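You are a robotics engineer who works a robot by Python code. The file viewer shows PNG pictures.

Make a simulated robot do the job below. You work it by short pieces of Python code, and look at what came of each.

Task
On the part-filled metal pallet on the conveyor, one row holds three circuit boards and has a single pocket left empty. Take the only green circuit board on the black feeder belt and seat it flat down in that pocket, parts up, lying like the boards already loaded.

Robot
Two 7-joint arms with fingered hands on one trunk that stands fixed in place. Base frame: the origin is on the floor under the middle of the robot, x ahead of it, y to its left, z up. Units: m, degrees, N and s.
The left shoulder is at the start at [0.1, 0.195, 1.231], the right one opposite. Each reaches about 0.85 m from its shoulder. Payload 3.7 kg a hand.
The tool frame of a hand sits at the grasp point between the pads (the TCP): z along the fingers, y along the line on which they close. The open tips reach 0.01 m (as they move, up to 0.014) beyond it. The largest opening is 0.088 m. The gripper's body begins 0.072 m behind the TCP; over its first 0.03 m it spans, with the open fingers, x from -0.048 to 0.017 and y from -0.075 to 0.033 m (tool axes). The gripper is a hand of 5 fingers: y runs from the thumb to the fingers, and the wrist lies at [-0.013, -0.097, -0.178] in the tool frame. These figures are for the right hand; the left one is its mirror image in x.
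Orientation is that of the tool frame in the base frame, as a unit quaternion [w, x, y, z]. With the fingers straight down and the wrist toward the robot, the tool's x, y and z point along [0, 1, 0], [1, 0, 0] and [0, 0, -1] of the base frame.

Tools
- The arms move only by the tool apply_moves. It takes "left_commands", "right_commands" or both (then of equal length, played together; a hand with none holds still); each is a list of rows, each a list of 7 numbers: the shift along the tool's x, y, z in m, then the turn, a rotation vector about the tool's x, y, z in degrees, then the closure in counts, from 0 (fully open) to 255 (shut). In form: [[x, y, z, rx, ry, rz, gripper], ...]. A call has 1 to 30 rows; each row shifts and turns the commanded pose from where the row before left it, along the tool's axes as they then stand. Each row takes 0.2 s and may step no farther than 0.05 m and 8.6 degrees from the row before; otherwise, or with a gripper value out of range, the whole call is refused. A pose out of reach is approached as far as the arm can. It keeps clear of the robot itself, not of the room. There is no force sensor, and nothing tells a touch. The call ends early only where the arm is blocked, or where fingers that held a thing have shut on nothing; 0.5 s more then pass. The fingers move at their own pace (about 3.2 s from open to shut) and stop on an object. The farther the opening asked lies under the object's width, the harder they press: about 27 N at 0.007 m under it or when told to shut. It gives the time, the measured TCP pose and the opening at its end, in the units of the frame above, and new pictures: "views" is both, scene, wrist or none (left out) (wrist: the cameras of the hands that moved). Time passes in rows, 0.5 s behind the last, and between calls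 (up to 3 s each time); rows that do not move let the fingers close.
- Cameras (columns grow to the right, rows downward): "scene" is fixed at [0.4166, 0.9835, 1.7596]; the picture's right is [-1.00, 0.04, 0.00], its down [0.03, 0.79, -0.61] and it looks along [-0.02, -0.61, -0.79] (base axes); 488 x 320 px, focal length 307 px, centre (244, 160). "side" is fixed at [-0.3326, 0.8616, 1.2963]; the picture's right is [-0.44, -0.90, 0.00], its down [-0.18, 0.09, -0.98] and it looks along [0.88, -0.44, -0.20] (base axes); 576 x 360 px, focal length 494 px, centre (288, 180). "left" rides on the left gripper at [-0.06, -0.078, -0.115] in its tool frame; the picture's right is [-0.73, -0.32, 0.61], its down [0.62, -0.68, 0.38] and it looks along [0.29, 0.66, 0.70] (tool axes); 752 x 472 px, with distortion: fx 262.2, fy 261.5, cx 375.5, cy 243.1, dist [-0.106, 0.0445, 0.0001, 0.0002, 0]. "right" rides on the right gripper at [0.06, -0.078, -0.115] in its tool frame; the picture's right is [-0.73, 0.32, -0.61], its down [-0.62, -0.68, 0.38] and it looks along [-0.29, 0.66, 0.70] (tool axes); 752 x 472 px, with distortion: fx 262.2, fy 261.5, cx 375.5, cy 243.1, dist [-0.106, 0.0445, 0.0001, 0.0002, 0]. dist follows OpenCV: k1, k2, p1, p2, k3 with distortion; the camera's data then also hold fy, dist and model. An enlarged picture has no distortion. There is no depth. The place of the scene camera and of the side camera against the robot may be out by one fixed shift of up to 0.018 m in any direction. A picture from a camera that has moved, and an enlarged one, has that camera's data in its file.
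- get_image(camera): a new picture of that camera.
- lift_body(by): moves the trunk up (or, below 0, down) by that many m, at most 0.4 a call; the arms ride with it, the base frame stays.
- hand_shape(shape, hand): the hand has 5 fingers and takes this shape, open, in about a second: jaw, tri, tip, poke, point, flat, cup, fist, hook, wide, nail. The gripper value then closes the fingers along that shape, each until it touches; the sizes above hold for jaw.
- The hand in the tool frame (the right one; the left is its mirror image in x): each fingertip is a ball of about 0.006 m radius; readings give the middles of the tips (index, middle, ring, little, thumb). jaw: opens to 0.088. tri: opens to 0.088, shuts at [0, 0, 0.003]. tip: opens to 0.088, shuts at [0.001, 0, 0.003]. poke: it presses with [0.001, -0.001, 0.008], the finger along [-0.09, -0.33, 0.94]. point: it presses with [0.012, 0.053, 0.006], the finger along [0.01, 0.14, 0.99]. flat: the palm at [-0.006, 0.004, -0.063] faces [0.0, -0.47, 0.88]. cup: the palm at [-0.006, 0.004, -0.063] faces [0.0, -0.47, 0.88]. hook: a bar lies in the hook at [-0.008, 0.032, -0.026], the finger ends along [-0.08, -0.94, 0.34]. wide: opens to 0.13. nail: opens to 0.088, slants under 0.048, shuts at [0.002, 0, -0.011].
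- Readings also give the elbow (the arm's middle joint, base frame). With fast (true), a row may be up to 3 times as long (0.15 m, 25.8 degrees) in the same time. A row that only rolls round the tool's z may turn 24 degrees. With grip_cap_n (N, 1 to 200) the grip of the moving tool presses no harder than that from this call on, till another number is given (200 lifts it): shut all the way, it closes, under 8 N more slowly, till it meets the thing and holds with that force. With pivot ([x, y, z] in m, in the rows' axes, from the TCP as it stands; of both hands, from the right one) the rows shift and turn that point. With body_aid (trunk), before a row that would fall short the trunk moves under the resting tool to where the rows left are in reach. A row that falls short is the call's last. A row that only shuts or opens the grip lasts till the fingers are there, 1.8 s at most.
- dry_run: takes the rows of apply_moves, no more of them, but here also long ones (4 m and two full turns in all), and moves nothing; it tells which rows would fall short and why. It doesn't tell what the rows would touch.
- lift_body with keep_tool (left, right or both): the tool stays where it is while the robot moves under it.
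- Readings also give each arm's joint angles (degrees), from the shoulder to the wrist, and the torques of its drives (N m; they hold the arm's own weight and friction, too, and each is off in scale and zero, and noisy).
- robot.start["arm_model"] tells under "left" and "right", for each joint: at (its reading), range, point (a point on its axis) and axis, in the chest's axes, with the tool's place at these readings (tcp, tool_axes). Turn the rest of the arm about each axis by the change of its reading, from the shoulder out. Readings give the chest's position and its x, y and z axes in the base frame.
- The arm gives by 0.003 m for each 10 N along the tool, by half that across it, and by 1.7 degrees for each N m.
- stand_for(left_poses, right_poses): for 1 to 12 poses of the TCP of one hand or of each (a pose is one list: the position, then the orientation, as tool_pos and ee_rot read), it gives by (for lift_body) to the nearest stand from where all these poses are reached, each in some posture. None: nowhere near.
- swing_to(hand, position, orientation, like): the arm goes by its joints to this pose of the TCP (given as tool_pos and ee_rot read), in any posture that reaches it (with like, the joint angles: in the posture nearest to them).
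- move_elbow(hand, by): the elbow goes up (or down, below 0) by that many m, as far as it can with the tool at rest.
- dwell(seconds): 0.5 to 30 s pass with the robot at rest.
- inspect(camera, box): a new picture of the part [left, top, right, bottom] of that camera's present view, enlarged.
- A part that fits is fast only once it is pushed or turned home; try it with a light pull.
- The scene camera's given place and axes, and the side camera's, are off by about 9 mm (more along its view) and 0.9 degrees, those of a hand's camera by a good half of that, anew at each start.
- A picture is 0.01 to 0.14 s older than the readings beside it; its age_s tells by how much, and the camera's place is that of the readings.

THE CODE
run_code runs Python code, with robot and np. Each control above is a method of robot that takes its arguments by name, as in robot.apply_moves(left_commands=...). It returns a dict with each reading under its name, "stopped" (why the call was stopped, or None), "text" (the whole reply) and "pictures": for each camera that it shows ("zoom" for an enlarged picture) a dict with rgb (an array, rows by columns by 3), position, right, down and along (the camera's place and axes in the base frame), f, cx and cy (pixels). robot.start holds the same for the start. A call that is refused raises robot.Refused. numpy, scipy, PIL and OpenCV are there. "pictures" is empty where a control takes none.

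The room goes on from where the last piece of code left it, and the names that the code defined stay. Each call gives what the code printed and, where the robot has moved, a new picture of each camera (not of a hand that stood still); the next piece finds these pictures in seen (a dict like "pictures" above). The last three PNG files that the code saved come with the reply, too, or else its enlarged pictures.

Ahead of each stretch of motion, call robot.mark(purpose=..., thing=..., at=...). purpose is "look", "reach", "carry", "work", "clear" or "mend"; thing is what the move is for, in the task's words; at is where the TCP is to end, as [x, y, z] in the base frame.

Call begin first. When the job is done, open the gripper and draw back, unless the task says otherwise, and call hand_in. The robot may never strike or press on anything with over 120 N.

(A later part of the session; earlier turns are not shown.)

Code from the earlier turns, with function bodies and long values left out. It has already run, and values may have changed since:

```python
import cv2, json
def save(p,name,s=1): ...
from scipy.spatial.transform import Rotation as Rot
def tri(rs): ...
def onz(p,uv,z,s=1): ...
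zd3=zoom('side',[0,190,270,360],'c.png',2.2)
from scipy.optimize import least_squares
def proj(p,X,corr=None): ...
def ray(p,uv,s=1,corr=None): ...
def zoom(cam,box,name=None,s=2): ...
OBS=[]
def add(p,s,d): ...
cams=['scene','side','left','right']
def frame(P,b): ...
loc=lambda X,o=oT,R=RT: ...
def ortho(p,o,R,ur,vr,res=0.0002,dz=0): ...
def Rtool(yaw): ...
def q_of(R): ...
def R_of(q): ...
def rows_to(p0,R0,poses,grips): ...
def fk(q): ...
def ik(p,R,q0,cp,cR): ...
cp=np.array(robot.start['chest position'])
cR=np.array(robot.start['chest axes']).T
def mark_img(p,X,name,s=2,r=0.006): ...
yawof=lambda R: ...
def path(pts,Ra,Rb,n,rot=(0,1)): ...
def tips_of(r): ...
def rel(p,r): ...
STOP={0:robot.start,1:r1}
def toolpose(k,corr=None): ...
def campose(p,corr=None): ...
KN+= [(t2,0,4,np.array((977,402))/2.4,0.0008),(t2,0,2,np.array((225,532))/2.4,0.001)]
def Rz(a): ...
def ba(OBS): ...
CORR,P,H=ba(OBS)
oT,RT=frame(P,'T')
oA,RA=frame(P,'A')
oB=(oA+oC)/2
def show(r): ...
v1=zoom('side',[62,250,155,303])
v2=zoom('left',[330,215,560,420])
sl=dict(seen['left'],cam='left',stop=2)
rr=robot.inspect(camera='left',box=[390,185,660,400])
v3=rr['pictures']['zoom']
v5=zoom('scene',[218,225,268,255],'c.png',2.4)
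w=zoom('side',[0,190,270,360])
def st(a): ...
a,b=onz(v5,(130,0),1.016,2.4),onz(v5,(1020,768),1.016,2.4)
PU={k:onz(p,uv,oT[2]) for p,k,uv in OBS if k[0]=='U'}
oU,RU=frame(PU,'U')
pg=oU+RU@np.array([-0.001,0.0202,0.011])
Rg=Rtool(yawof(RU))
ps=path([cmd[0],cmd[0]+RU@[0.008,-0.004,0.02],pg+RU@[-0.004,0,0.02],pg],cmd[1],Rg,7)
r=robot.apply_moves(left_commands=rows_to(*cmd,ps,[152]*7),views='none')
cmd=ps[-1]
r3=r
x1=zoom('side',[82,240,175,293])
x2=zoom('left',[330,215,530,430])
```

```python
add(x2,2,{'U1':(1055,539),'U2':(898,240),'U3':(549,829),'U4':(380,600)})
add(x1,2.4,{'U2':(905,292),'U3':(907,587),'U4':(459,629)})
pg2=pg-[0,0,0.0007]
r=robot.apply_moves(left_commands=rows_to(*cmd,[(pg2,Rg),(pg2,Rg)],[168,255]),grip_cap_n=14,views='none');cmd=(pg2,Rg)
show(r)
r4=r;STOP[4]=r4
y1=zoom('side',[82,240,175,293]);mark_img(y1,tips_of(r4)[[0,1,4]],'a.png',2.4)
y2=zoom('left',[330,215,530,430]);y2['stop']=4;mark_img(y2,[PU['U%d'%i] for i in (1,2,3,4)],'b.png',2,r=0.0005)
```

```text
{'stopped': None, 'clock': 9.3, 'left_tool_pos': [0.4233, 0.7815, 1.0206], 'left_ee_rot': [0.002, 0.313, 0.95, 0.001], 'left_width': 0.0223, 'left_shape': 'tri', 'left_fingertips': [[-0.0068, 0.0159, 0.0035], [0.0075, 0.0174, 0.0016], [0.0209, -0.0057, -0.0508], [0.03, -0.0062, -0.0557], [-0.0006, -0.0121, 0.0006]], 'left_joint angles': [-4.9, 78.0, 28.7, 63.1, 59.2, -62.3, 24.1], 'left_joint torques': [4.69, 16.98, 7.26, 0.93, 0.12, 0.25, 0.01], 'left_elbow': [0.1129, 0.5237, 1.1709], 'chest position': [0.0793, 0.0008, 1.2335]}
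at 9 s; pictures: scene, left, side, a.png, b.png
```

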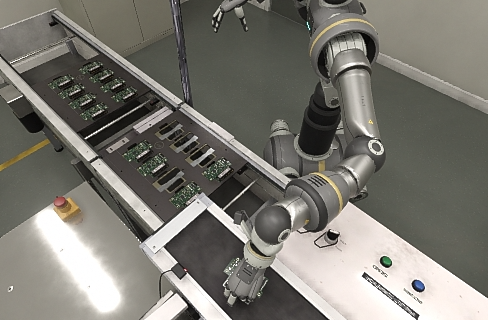

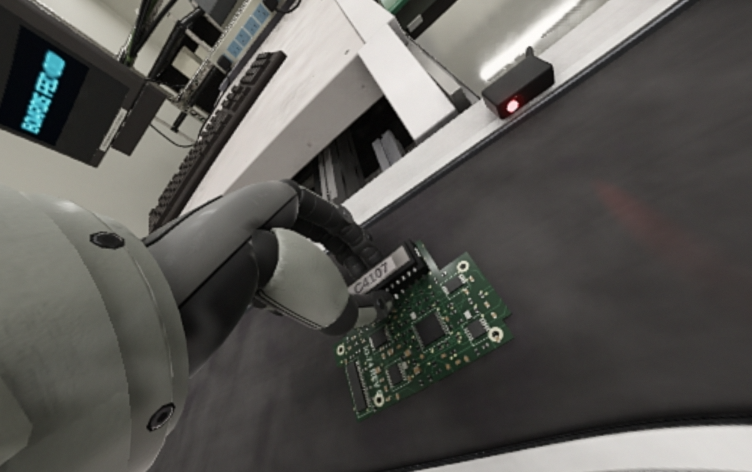

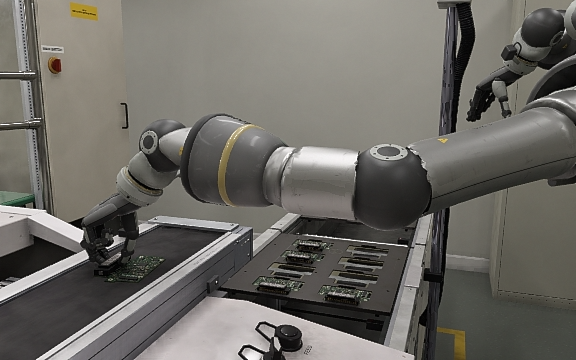

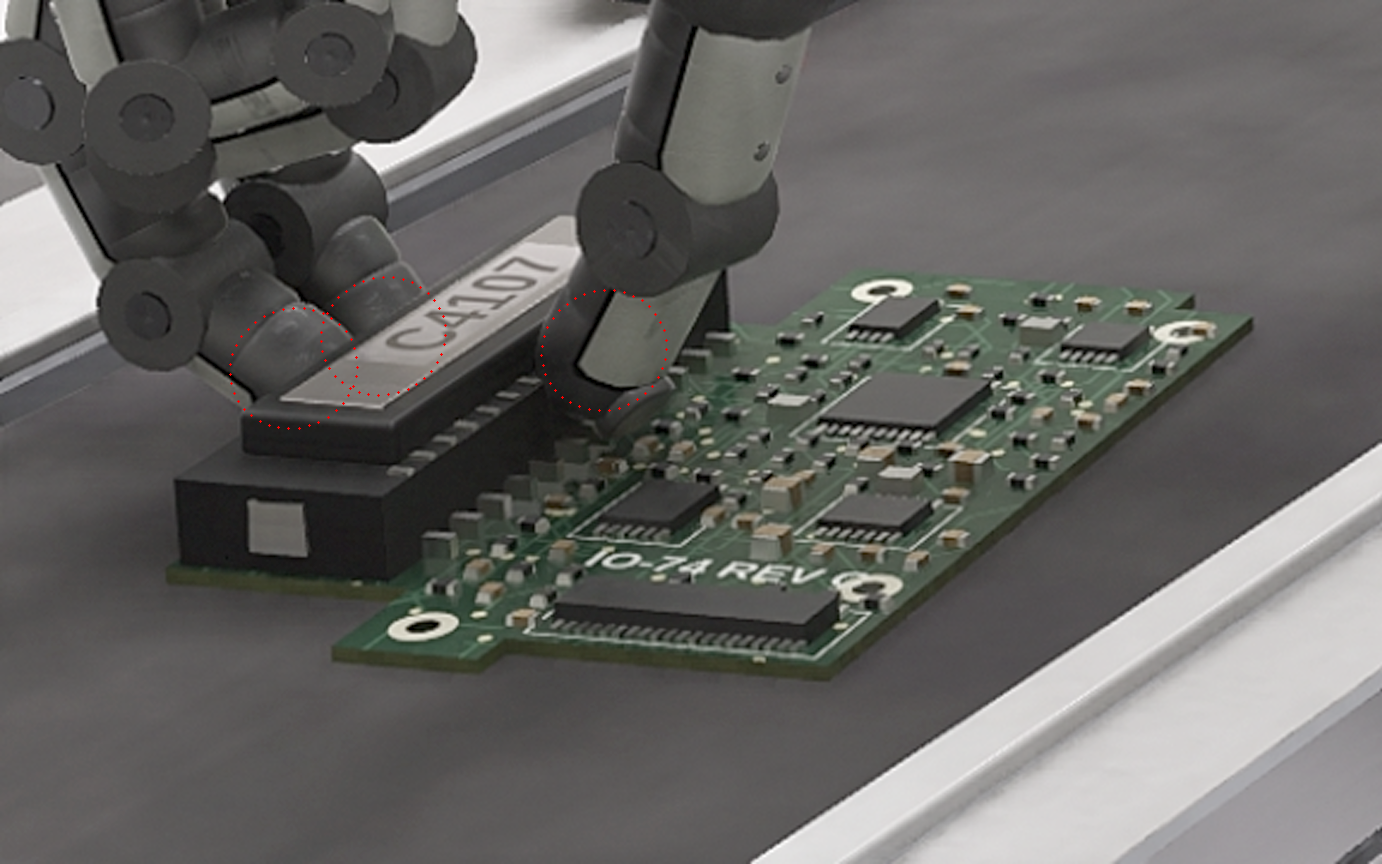

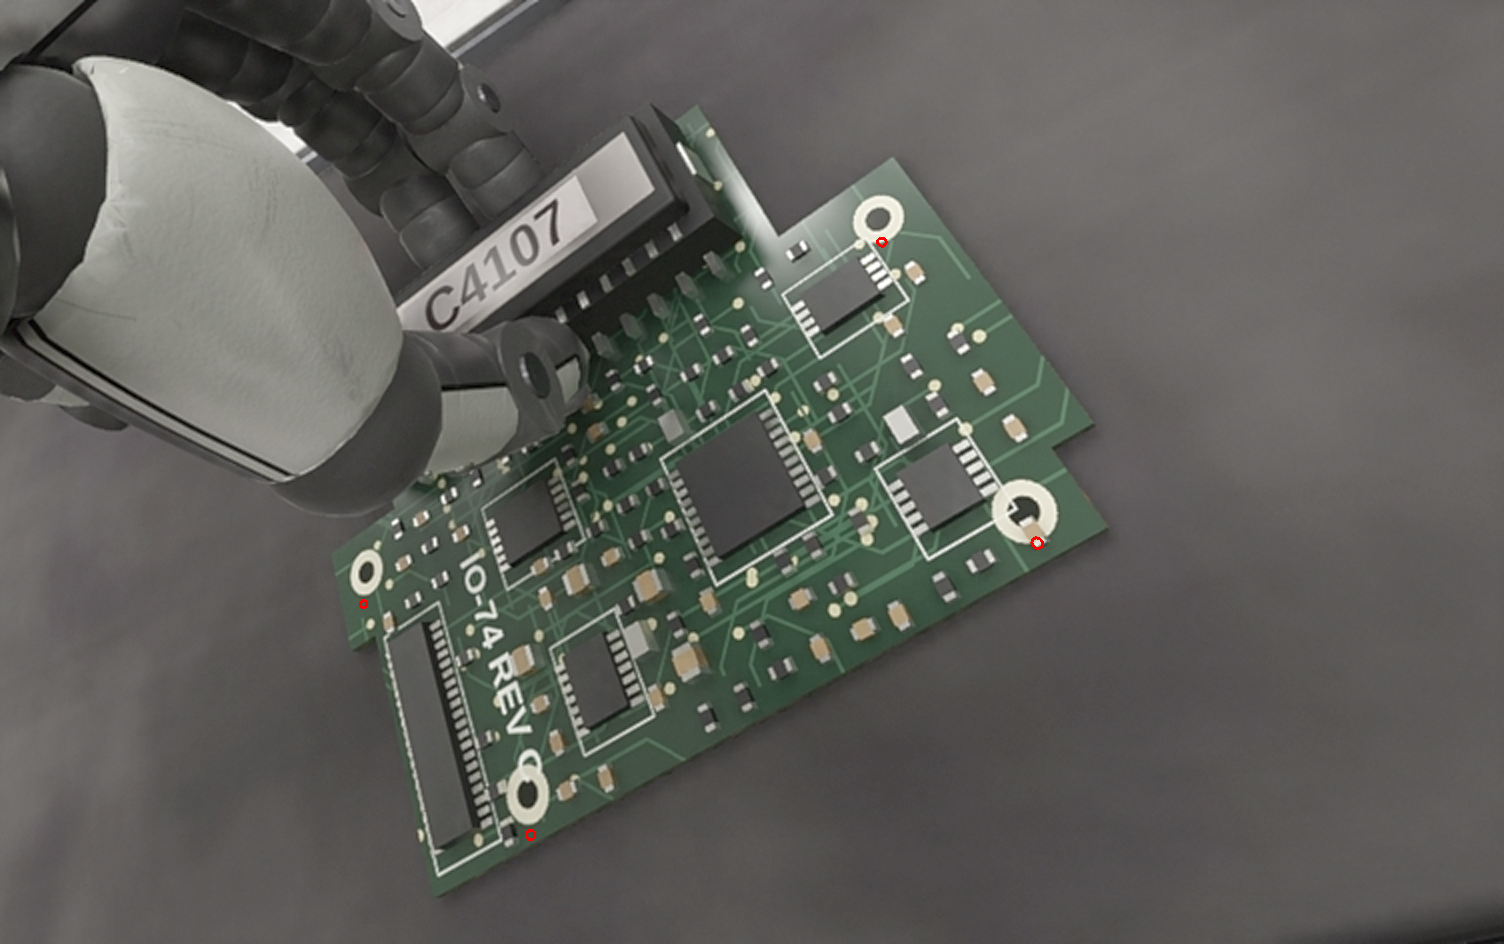

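```python
pp=oB+RA@np.array([-0.001,0.0175,0.011])
robot.mark(purpose='carry',thing='green circuit board',at=[float(x) for x in pp])
ps=[(cmd[0]+[0,0,h],Rg) for h in (0.003,0.009,0.018,0.030,0.042,0.05)]
r=robot.apply_moves(left_commands=rows_to(*cmd,ps,[255]*6),views='none');cmd=ps[-1]
show(r)
r5=r;STOP[5]=r5
y3=zoom('side',[82,210,175,275],'a.png',2.4)
y4=zoom('left',[330,215,530,430],'b.png',2);y4['stop']=5
```

```text
{'stopped': None, 'clock': 11.1, 'left_tool_pos': [0.424, 0.7826, 1.071], 'left_ee_rot': [0.002, 0.313, 0.95, 0.001], 'left_width': 0.0211, 'left_shape': 'tri', 'left_fingertips': [[-0.0068, 0.0159, 0.0035], [0.0076, 0.0162, 0.0022], [0.0209, -0.0039, -0.0551], [0.0308, -0.0048, -0.0591], [-0.0005, -0.0129, 0.0013]], 'left_joint angles': [-3.8, 80.8, 33.0, 63.3, 59.4, -68.2, 22.5], 'left_joint torques': [5.68, 18.9, 7.97, 0.86, 0.04, 0.64, 0.13], 'left_elbow': [0.1153, 0.528, 1.1892], 'chest position': [0.0795, 0.0012, 1.2334]}
at 11 s; pictures: scene, left, side, a.png, b.png
```

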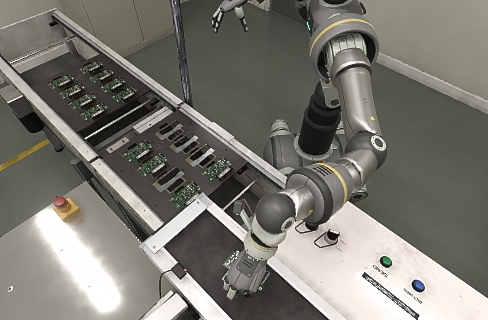

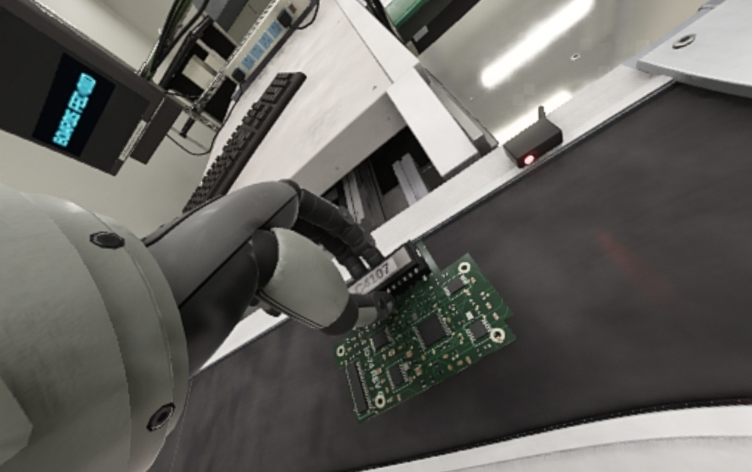

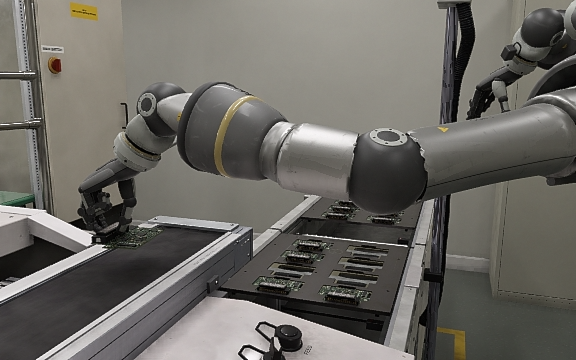

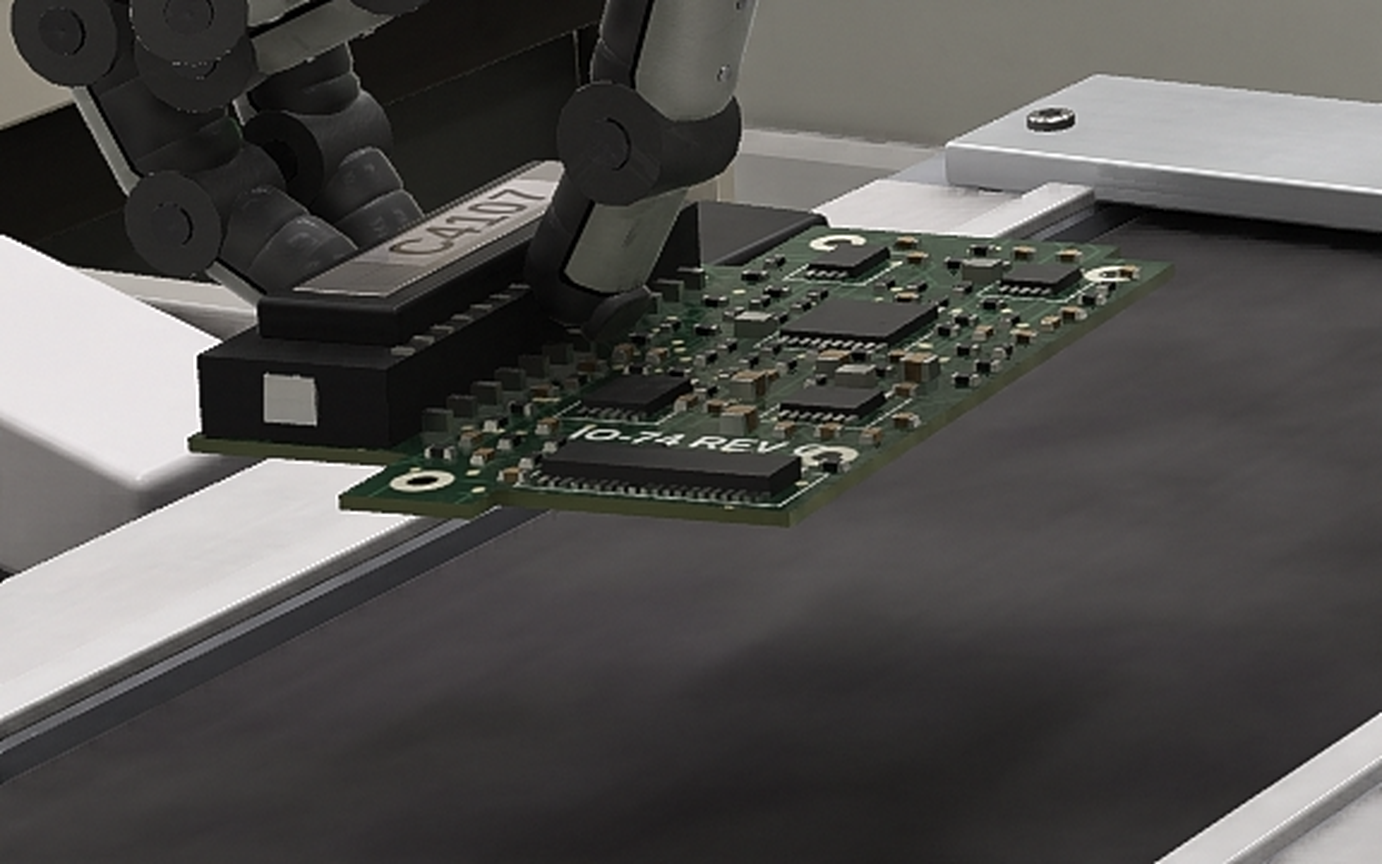

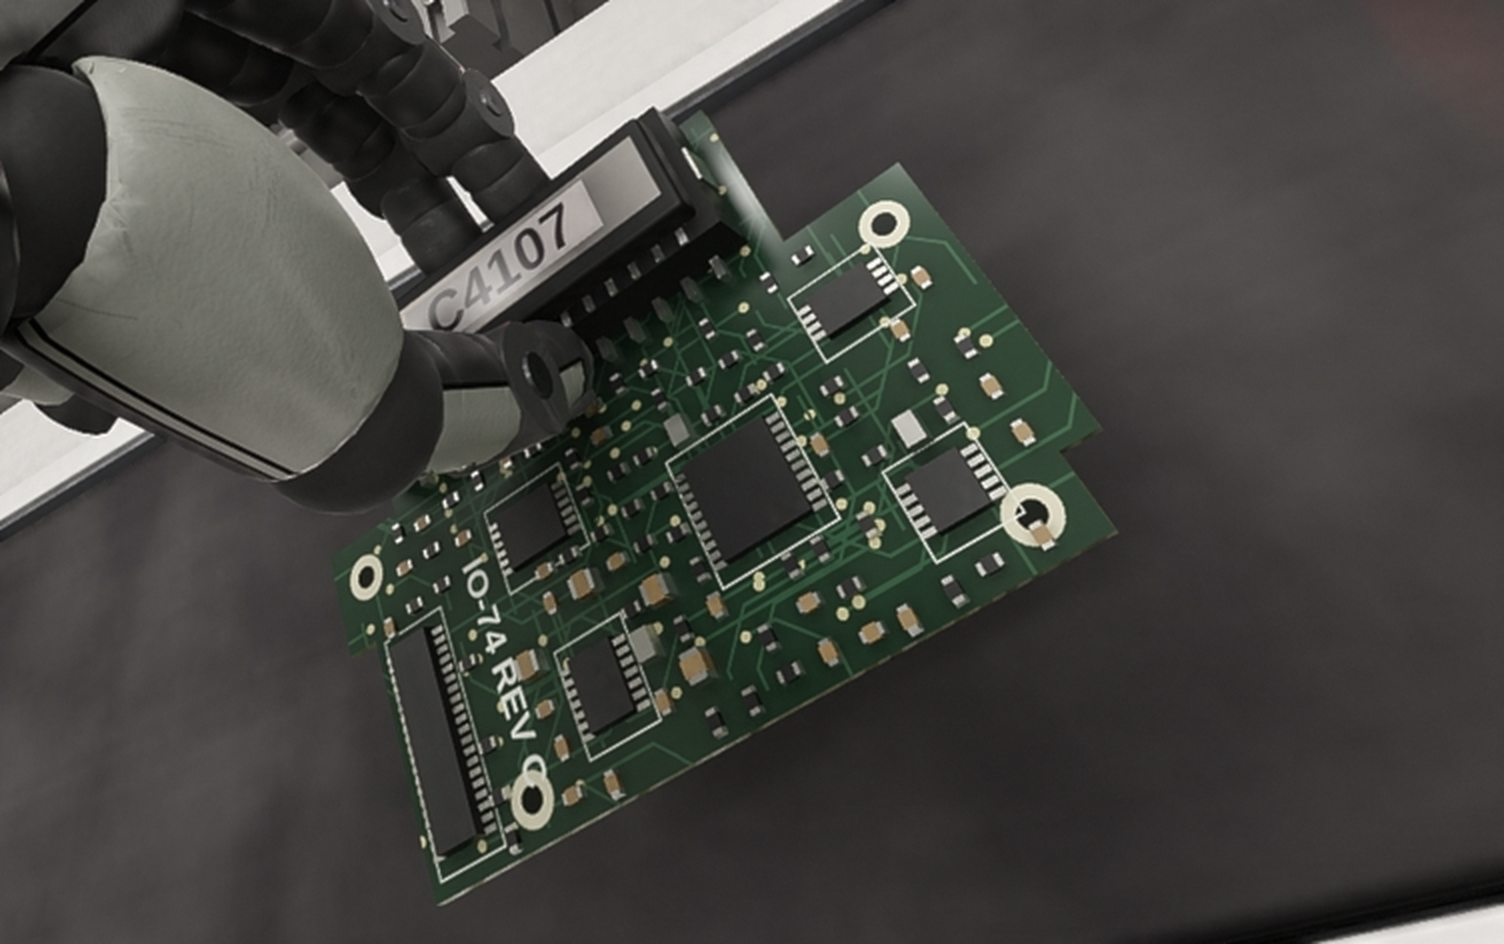

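```python
P.update(PU)
for i,uv in zip((0,1,4),[(286,352),(197,408),(706,418)]): KN.append((v1,2,i,np.array(uv)/2.4,0.0005))
for i,uv in zip((0,1,4),[(302,315),(224,364),(700,374)]): KN.append((x1,3,i,np.array(uv)/2.4,0.0005))
import inspect as _i
def ba(OBS):
    free=sorted({k for _,k,_ in OBS if k[0] in 'PK'});bds=sorted({k[0] for _,k,_ in OBS if k[0] not in 'PK'})
    keys=cams+list(STOP);n=6*len(keys)
    x0=[CORR.get(k,np.zeros(6)) for k in keys]+[[1.01,0.85,0.851,0.046,0.041,-0.037,-0.0285,-0.037]]
    for b in bds:
        o,R=frame(P,b);x0.append([o[0],o[1],np.arctan2(R[1,0],R[0,0])])
    for k in free: x0.append(onz(*[(p,uv) for p,kk,uv in OBS if kk==k][0],0.851)[:2])
    x0=np.concatenate(x0)
    def unpack(x):
        corr={c:x[6*i:6*i+6] for i,c in enumerate(keys)};g=x[n:n+8];Q={}
        H={'1':[g[4],g[5],0],'2':[g[3],0,0],'3':[g[6],g[7],0],'4':[-g[3],0,0]}
        for i,b in enumerate(bds):
            a=x[n+8+3*i:n+11+3*i];R=Rz(a[2])
            for h in H: Q[b+h]=np.array([a[0],a[1],g[0] if b in 'TUV' else g[1]])+R@H[h]
        m=n+8+3*len(bds)
        for i,k in enumerate(free): Q[k]=np.array([x[m+2*i],x[m+2*i+1],g[2]])
        return corr,Q,H
    def res(x):
        corr,Q,_=unpack(x);r=[]
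        for p,k,uv in OBS:
            d=(Q[k]-p['position'])@p['along'];r+=list((proj(p,Q[k],corr)-uv)/p['f']*d/(0.00008+0.0002*d))
        for p,st,i,uv,sd in KN:
            tp,tR=toolpose(st,corr);X=tp+tR@STOP[st]['left_fingertips'][i]
            r+=list((proj(p,X,corr)-uv)/p['f']*((X-p['position'])@p['along'])/sd)
        for c in keys:
            st,sr=(0.010,0.55) if c in('scene','side') else (0.0033,0.33) if c in cams else (0.0005,0.12)
            r+=list(corr[c][:3]/st)+list(np.degrees(corr[c][3:])/sr)
        return np.array(r)
    s=least_squares(res,x0,x_scale=0.01,max_nfev=6);corr,Q,H=unpack(s.x);C=np.linalg.inv(s.jac.T@s.jac)
    print('cost',s.cost,len(s.fun)-len(x0),s.x[n:n+8],'sd',np.sqrt(np.diag(C))[n:n+4])
    for c in keys: print(c,corr[c][:3],np.degrees(corr[c][3:]))
    for (p,k,uv),r in zip(OBS,s.fun[:2*len(OBS)].reshape(-1,2)):
        if np.linalg.norm(r)>2: print(p['cam'],p.get('stop'),k,r)
    return corr,Q,H
CORR,P,H=ba(OBS)
oA,RA=frame(P,'A');oC,RC=frame(P,'C');oB=(oA+oC)/2;print(oB,yawof(RA),yawof(RC))
RB0=np.diag([-1.,1,-1])
def held(stop,obs):
    tp,tR=toolpose(stop)
    def f(x):
        R=Rot.from_rotvec(x[3:]).as_matrix()@RB0;r=[]
        for p,s,d in obs:
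            for h,uv in d.items():
                X=tp+tR@(x[:3]+R@H[h]);dd=(X-p['position'])@p['along']
                r+=list((proj(p,X)-np.array(uv)/s)/p['f']*dd/(0.0001 if p['cam']=='left' else 0.0004))
        return r
    s=least_squares(f,[0,-0.017,0.011,0,0,0],x_scale=0.01)
    print('in hand',s.x[:3],np.degrees(s.x[3:]),'cost',round(s.cost,2))
    return s.x[:3],Rot.from_rotvec(s.x[3:]).as_matrix()@RB0
held(4,[(y2,2,{'1':(1024,511),'2':(878,219),'3':(528,794),'4':(366,572)})])
hb=held(5,[(y4,2,{'1':(1033,515),'2':(884,223),'3':(532,800),'4':(366,577)})])
held(5,[(y4,2,{'1':(1033,515),'2':(884,223),'3':(532,800),'4':(366,577)}),(y3,2.4,{'2':(837,243),'4':(422,481),'3':(829,455)})])
def tool_for(hb,o,R):
    Rt=R@hb[1].T;return o-Rt@hb[0],Rt
pp,Rp=tool_for(hb,oB,RA);print(pp)
for dz in (0,-0.1):
    for h in (0.15,0.04,0):
        q,e,pts=ik(pp+[0,0,h],Rp,np.array([60,40,-20,40,100,-80,100.]),cp+[0,0,dz],cR);print(dz,h,q.round(0),round(e,2),pts[3],np.linalg.norm(pts[5]-pts[1]).round(3))
end=pp+[0,0,0.14]
ps=path([cmd[0],[0.49,0.64,1.11],[0.62,0.40,1.13],end],cmd[1],Rp,20)
rows=rows_to(*cmd,ps,[255]*20)
for p,R in ps: print(p,round((p[0]-0.516)*0.707-(p[1]-0.539)*0.707,3))
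print(robot.dry_run(left_commands=rows)['text'])
print(robot.stand_for(left_poses=[[*map(float,pp),*q_of(Rp)],[*map(float,pp+[0,0,0.1]),*q_of(Rp)]])['text'])
```

```text
cost 49.18106742564158 158 [ 1.0101  0.8485  0.85    0.046   0.041  -0.037  -0.0289 -0.0371] sd [0.0003 0.0007 0.0007 0.0001]
scene [-0.0143 -0.007   0.0113] [-0.5785  0.7264 -0.7072]
side [-0.0039  0.0035  0.009 ] [-0.2881 -0.0064 -0.1964]
left [ 0.0014  0.0043 -0.0067] [ 0.1988  0.2066 -0.5272]
right [ 0.0026 -0.006   0.0001] [0.0008 0.2237 0.4204]
0 [-0.      0.0001 -0.0001] [-0.0881 -0.0915 -0.0038]
1 [-0.0005 -0.0001  0.0003] [ 0.0249  0.0005 -0.0643]
2 [ 0.0005 -0.0003 -0.0005] [ 0.013  -0.0232 -0.0046]
3 [-0.0002  0.0003  0.0002] [0.0186 0.0033 0.0442]
4 [ 0. -0.  0.] [-0. -0.  0.]
5 [ 0. -0. -0.] [ 0. -0.  0.]
scene None T4 [-0.6346 -1.9838]
[0.6464 0.3764 0.8485] 134.94803987984534 134.94247899511936
in hand [-0.0016 -0.0178  0.0108] [0.1158 0.2193 0.8748] cost 0.01
in hand [-0.0019 -0.0185  0.0109] [-0.1313  1.0764  0.6033] cost 0.03
in hand [-0.0017 -0.0184  0.0115] [-0.1039  1.4243  0.4772] cost 21.33
[0.6317 0.3879 0.8593]
0 0.15 [  99.   35.  -97.   51.   75. -115.  149.] 0.0 [0.3876 0.3642 1.221 ] 0.603
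0 0.04 [  77.   29.  -65.   41.   44. -113.  142.] 0.0 [0.3851 0.3316 1.1237] 0.621
0 0 [  75.   25.  -67.   32.   44. -106.  141.] 0.0 [0.39   0.31   1.1124] 0.632
-0.1 0.15 [ 117.   32. -120.   51.   94. -115.  145.] 0.01 [0.3844 0.3527 1.2056] 0.604
-0.1 0.04 [  96.   35.  -95.   51.   73. -115.  149.] 0.0 [0.3875 0.3635 1.1119] 0.604
-0.1 0 [  88.   34.  -83.   48.   62. -115.  147.] 0.0 [0.3866 0.3565 1.0743] 0.608
[0.4266 0.7719 1.0726] -0.228
[0.4334 0.7581 1.0762] -0.213
[0.4422 0.7402 1.0804] -0.194
[0.4531 0.7183 1.085 ] -0.171
[0.466  0.6929 1.0896] -0.144
[0.4806 0.6643 1.0939] -0.114
[0.4966 0.6335 1.0973] -0.081
[0.5135 0.6011 1.0995] -0.046
[0.5308 0.5683 1.1001] -0.01
[0.548  0.5362 1.0987] 0.025
[0.5644 0.5057 1.095 ] 0.058
[0.5795 0.4779 1.089 ] 0.088
[0.593  0.4535 1.0807] 0.115
[0.6044 0.4331 1.0702] 0.137
[0.6136 0.417  1.0582] 0.155
[0.6206 0.405  1.0451] 0.169
[0.6256 0.3967 1.0317] 0.178
[0.6288 0.3917 1.0189] 0.184
[0.6307 0.389  1.0078] 0.187
[0.6317 0.3879 0.9993] 0.189
every row is in reach
left fingertips at the last pose, as now bent (base frame): [[0.627, 0.405, 0.996], [0.617, 0.395, 0.997], [0.62, 0.37, 1.054], [0.614, 0.362, 1.058], [0.643, 0.38, 0.998]]
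by: -0.2
at 11 s; pictures: scene, side
```

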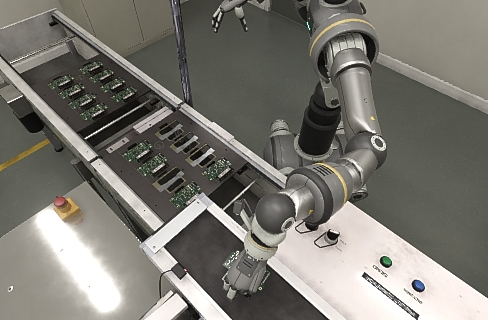

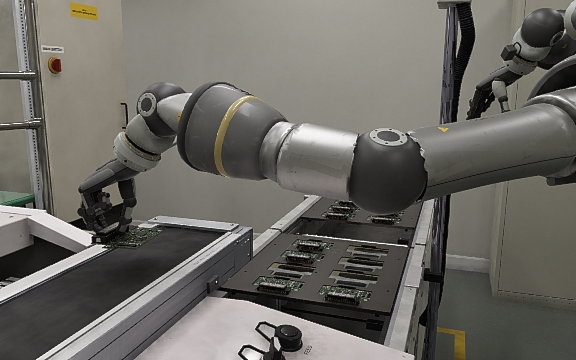

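```python
end=pp+[0,0,0.032]
ps=path([cmd[0],[0.49,0.62,1.11],[0.615,0.41,1.14],[0.632,0.388,1.02],end],cmd[1],Rp,26)
rows=rows_to(*cmd,ps,[255]*26)
for (p,R),w in zip(ps,rows): print(p,round((p[0]-0.516)*0.707-(p[1]-0.539)*0.707,3),np.linalg.norm(w[:3]).round(3),np.linalg.norm(w[3:6]).round(1))
print(robot.dry_run(left_commands=rows_to(*cmd,ps+[(pp,Rp),(pp+[0.005,0,-0.004],Rp)],[255]*28))['text'])
```

```text
[0.4265 0.7709 1.0726] -0.227 0.012 1.3
[0.4328 0.7566 1.0759] -0.213 0.016 1.8
[0.4408 0.7389 1.0799] -0.195 0.02 2.2
[0.4505 0.7181 1.0842] -0.173 0.023 2.5
[0.4618 0.6944 1.0886] -0.148 0.027 2.9
[0.4746 0.6685 1.0928] -0.121 0.029 3.2
[0.4887 0.6408 1.0963] -0.091 0.031 3.4
[0.5036 0.6122 1.0988] -0.061 0.032 3.6
[0.5189 0.5832 1.0998] -0.029 0.033 3.8
[0.5344 0.5548 1.0989] 0.002 0.032 4.0
[0.5494 0.5275 1.0959] 0.032 0.031 4.1
[0.5638 0.502  1.0905] 0.06 0.03 4.1
[0.577  0.4788 1.0826] 0.086 0.028 4.2
[0.5888 0.4584 1.0722] 0.108 0.026 4.2
[0.5991 0.4409 1.0595] 0.128 0.024 4.1
[0.6078 0.4263 1.0448] 0.145 0.022 4.1
[0.6149 0.4147 1.0284] 0.158 0.021 4.0
[0.6204 0.4057 1.0108] 0.168 0.021 3.8
[0.6245 0.3992 0.9925] 0.176 0.02 3.6
[0.6274 0.3945 0.9742] 0.181 0.019 3.4
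[0.6294 0.3915 0.9563] 0.184 0.018 3.2
[0.6306 0.3896 0.9394] 0.187 0.017 2.9
[0.6312 0.3886 0.9241] 0.188 0.015 2.5
[0.6316 0.3881 0.9107] 0.188 0.013 2.2
[0.6317 0.3879 0.8997] 0.189 0.011 1.8
[0.6317 0.3879 0.8913] 0.189 0.008 1.3
every row is in reach
left fingertips at the last pose, as now bent (base frame): [[0.632, 0.405, 0.852], [0.622, 0.395, 0.853], [0.626, 0.37, 0.91], [0.619, 0.362, 0.914], [0.649, 0.38, 0.854]]
at 11 s; pictures: scene, side
```

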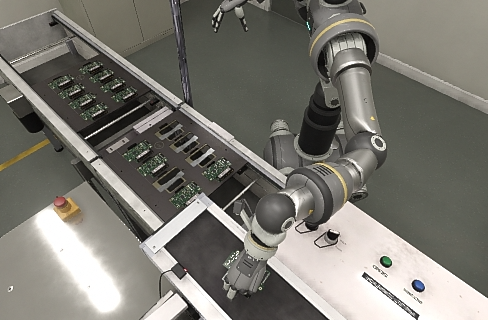

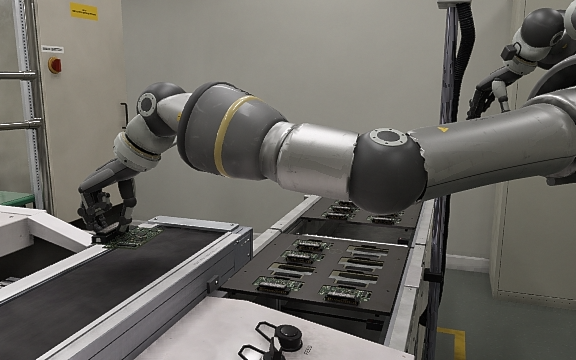

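```python
robot.mark(purpose='carry',thing='green circuit board to the empty pocket',at=[float(x) for x in pp])
r=robot.apply_moves(left_commands=rows,views='none');cmd=ps[-1]
show(r);print(cmd[0],np.degrees(Rot.from_matrix(cmd[1].T@R_of(r['left_ee_rot'])).as_rotvec()))
r6=r;STOP[6]=r6
a1=zoom('side',[250,235,350,298],'a.png',2.4)
a2=zoom('left',[330,215,530,430],'b.png',2);a2['stop']=6
a3=zoom('scene',[125,140,215,210],'c.png',2.6)
```

```text
{'stopped': None, 'clock': 17.2, 'left_tool_pos': [0.6337, 0.3877, 0.8909], 'left_ee_rot': [0.012, -0.387, 0.922, 0.0], 'left_width': 0.0203, 'left_shape': 'tri', 'left_fingertips': [[-0.0068, 0.0159, 0.0035], [0.0073, 0.0163, 0.0029], [0.0209, -0.0039, -0.0551], [0.0308, -0.0048, -0.0591], [0.0002, -0.0121, 0.0012]], 'left_joint angles': [84.0, 29.8, -88.5, 40.1, 64.9, -105.5, 146.3], 'left_joint torques': [17.93, 1.37, 5.68, -0.74, -0.24, -0.4, 0.14], 'left_elbow': [0.3943, 0.3346, 1.1507], 'chest position': [0.0795, 0.0011, 1.2336]}
[0.6317 0.3879 0.8913] [ 0.3954 -0.1922  0.0084]
at 17 s; pictures: scene, left, side, a.png, b.png, c.png
```

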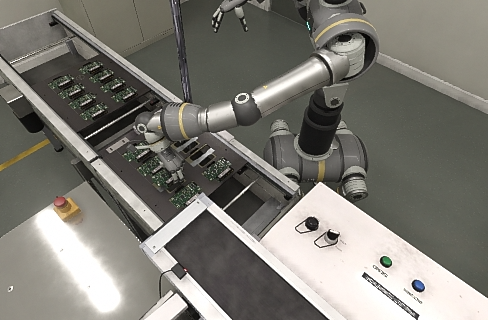

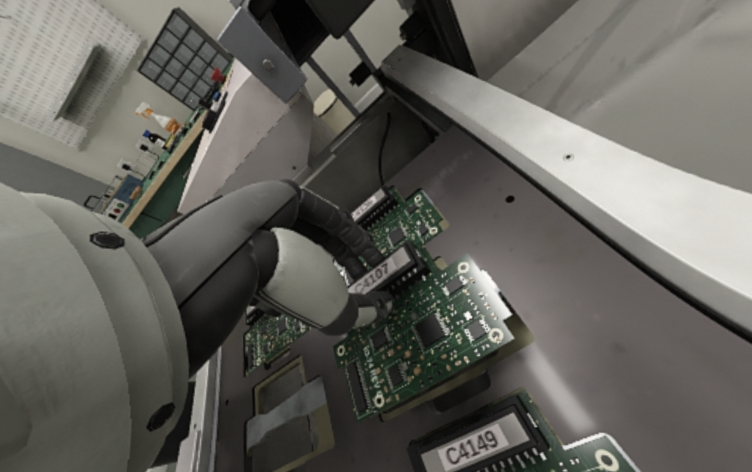

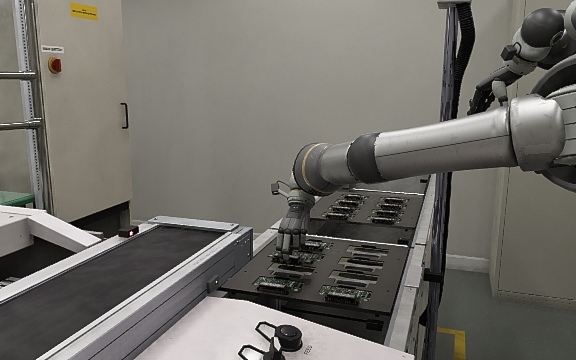

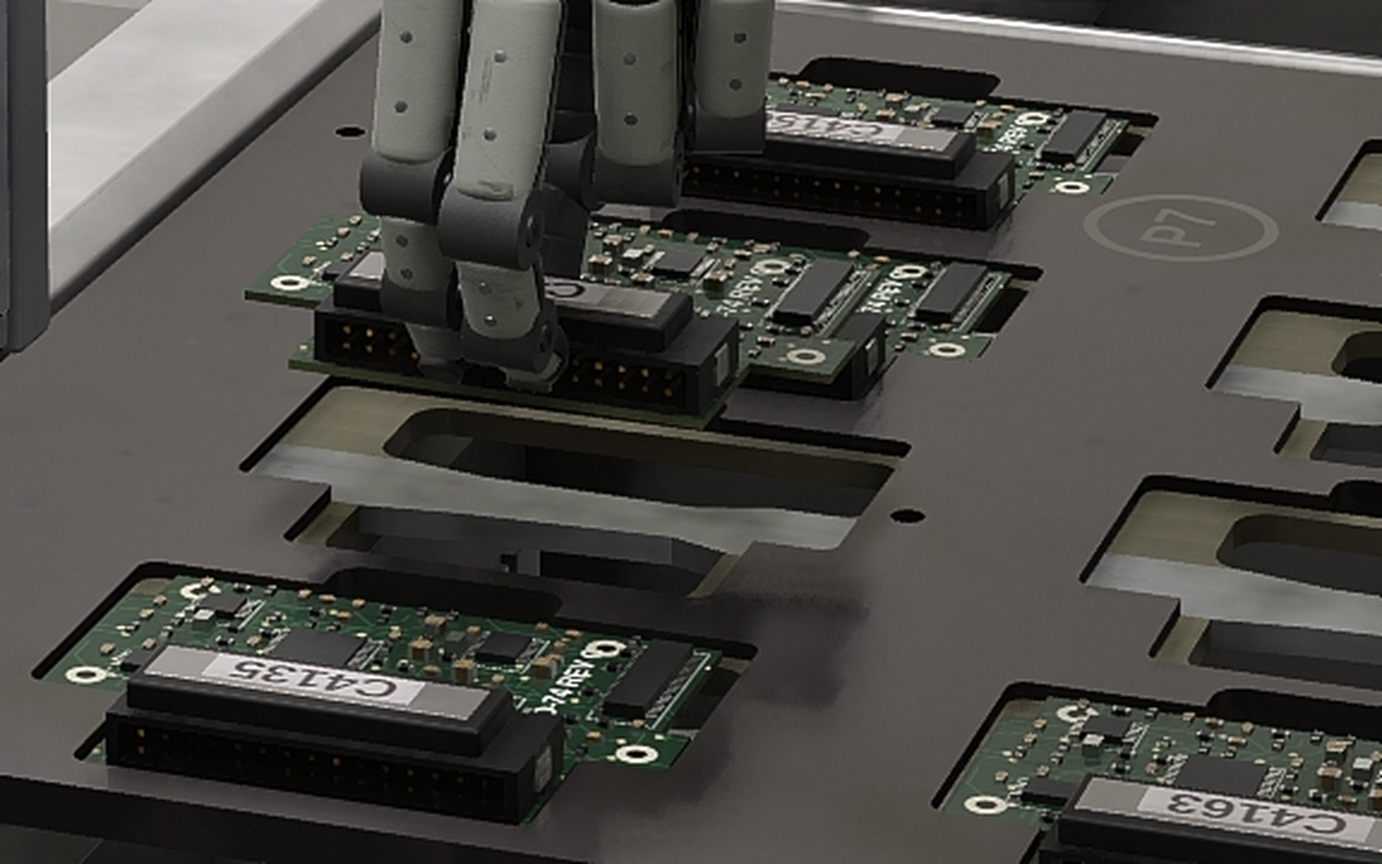

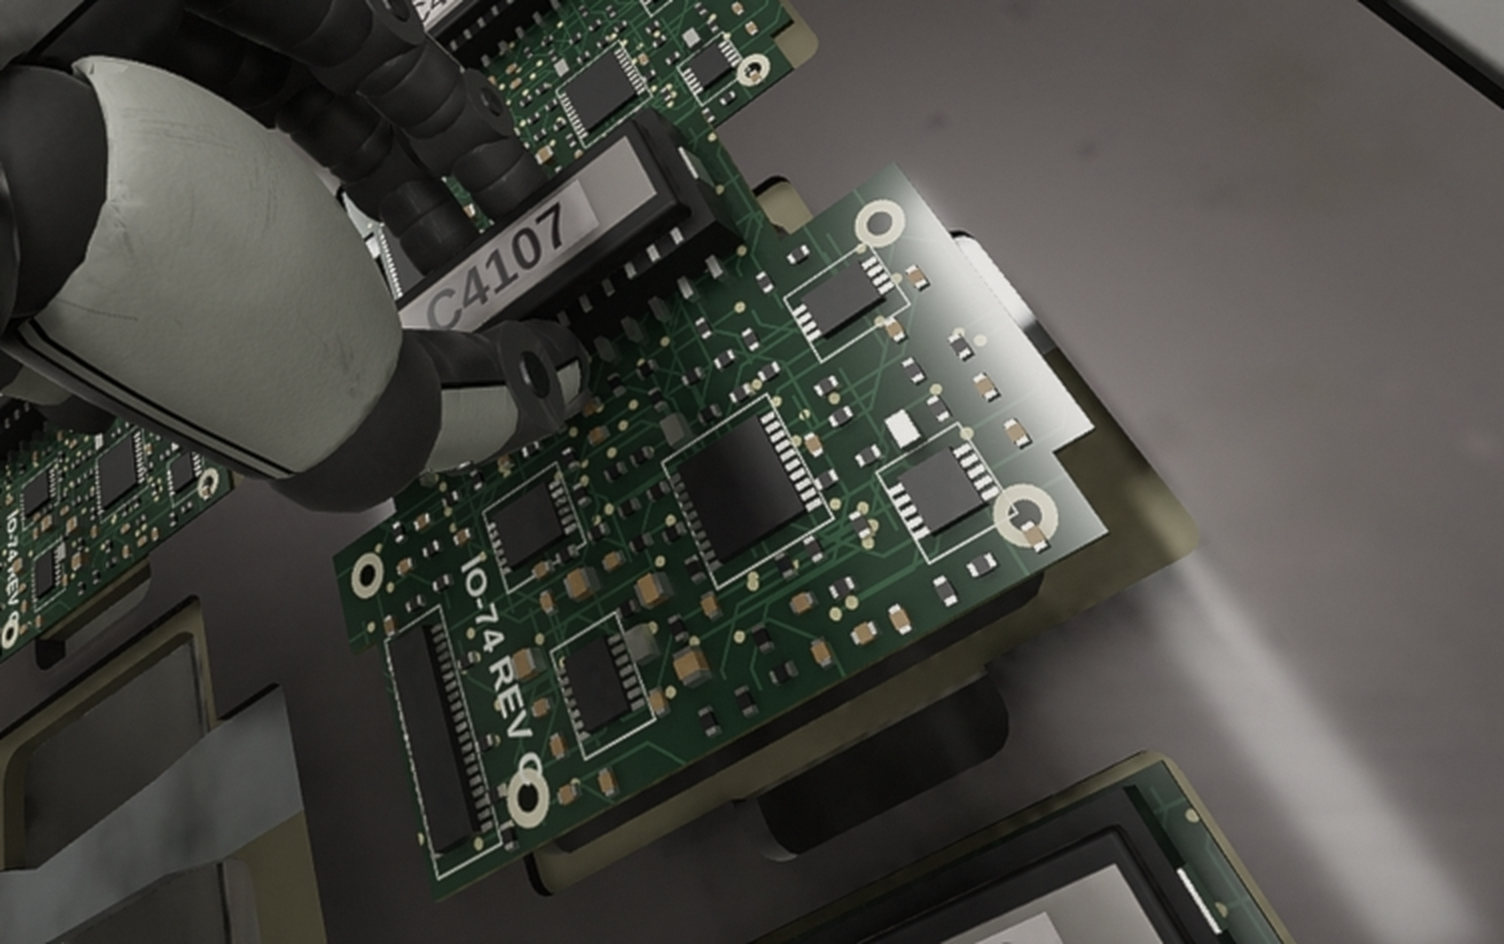

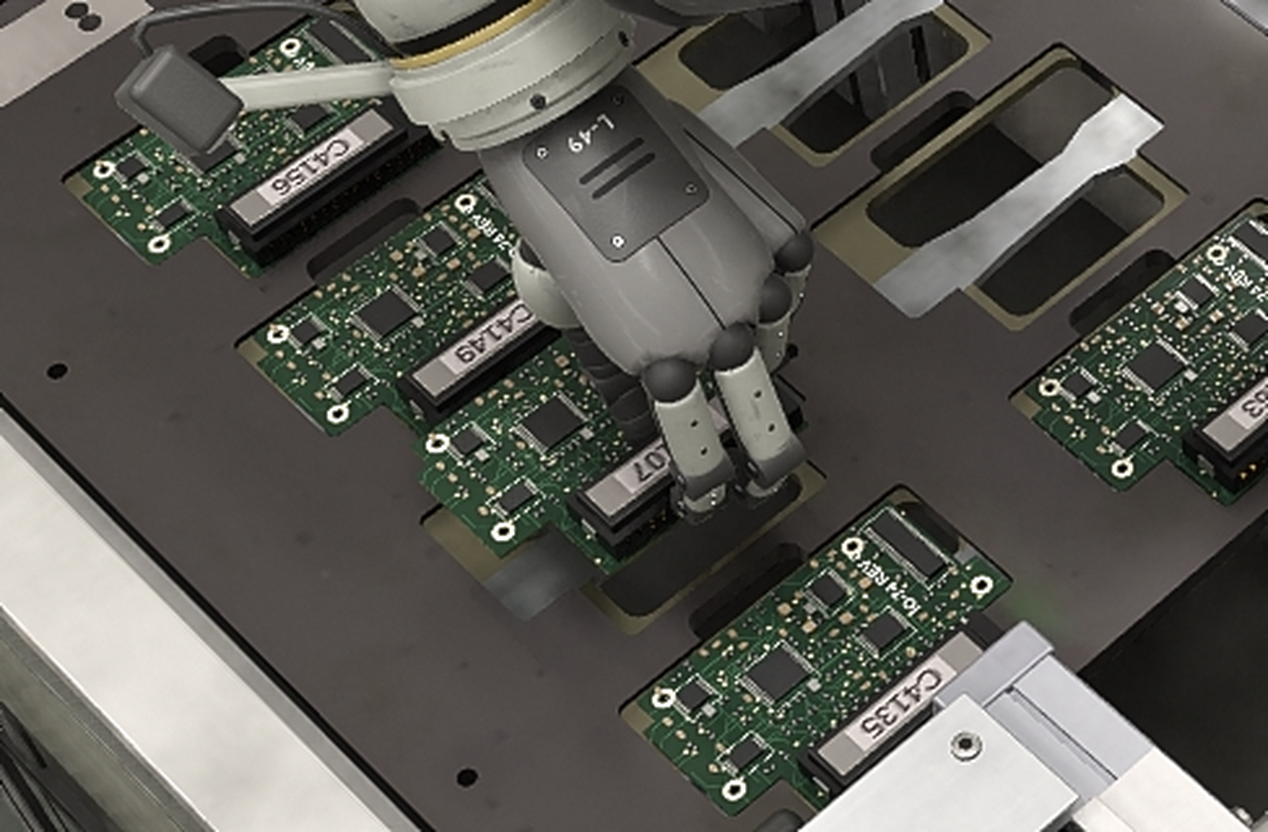

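```python
a4=zoom('left',[395,175,535,250],'a.png',1.8);a4['stop']=6
a5=zoom('left',[480,370,640,472],'b.png',1.8);a5['stop']=6
a6=zoom('left',[215,300,325,420],'c.png',1.8);a6['stop']=6
for p,ks in ((a4,['A1','A2','P2']),(a5,['C2']),(a6,['E1','E3','E4','P4'])):
    print({k:(proj(p,P[k])*1.8).round(0) for k in ks})
```

```text
{'A1': array([347., 606.]), 'A2': array([205., 303.]), 'P2': array([1086.,  302.])}
{'C2': array([1028.,  743.])}
{'E1': array([911., 195.]), 'E3': array([602., 431.]), 'E4': array([536., 259.]), 'P4': array([370., 722.])}
at 17 s; pictures: a.png, b.png, c.png
```

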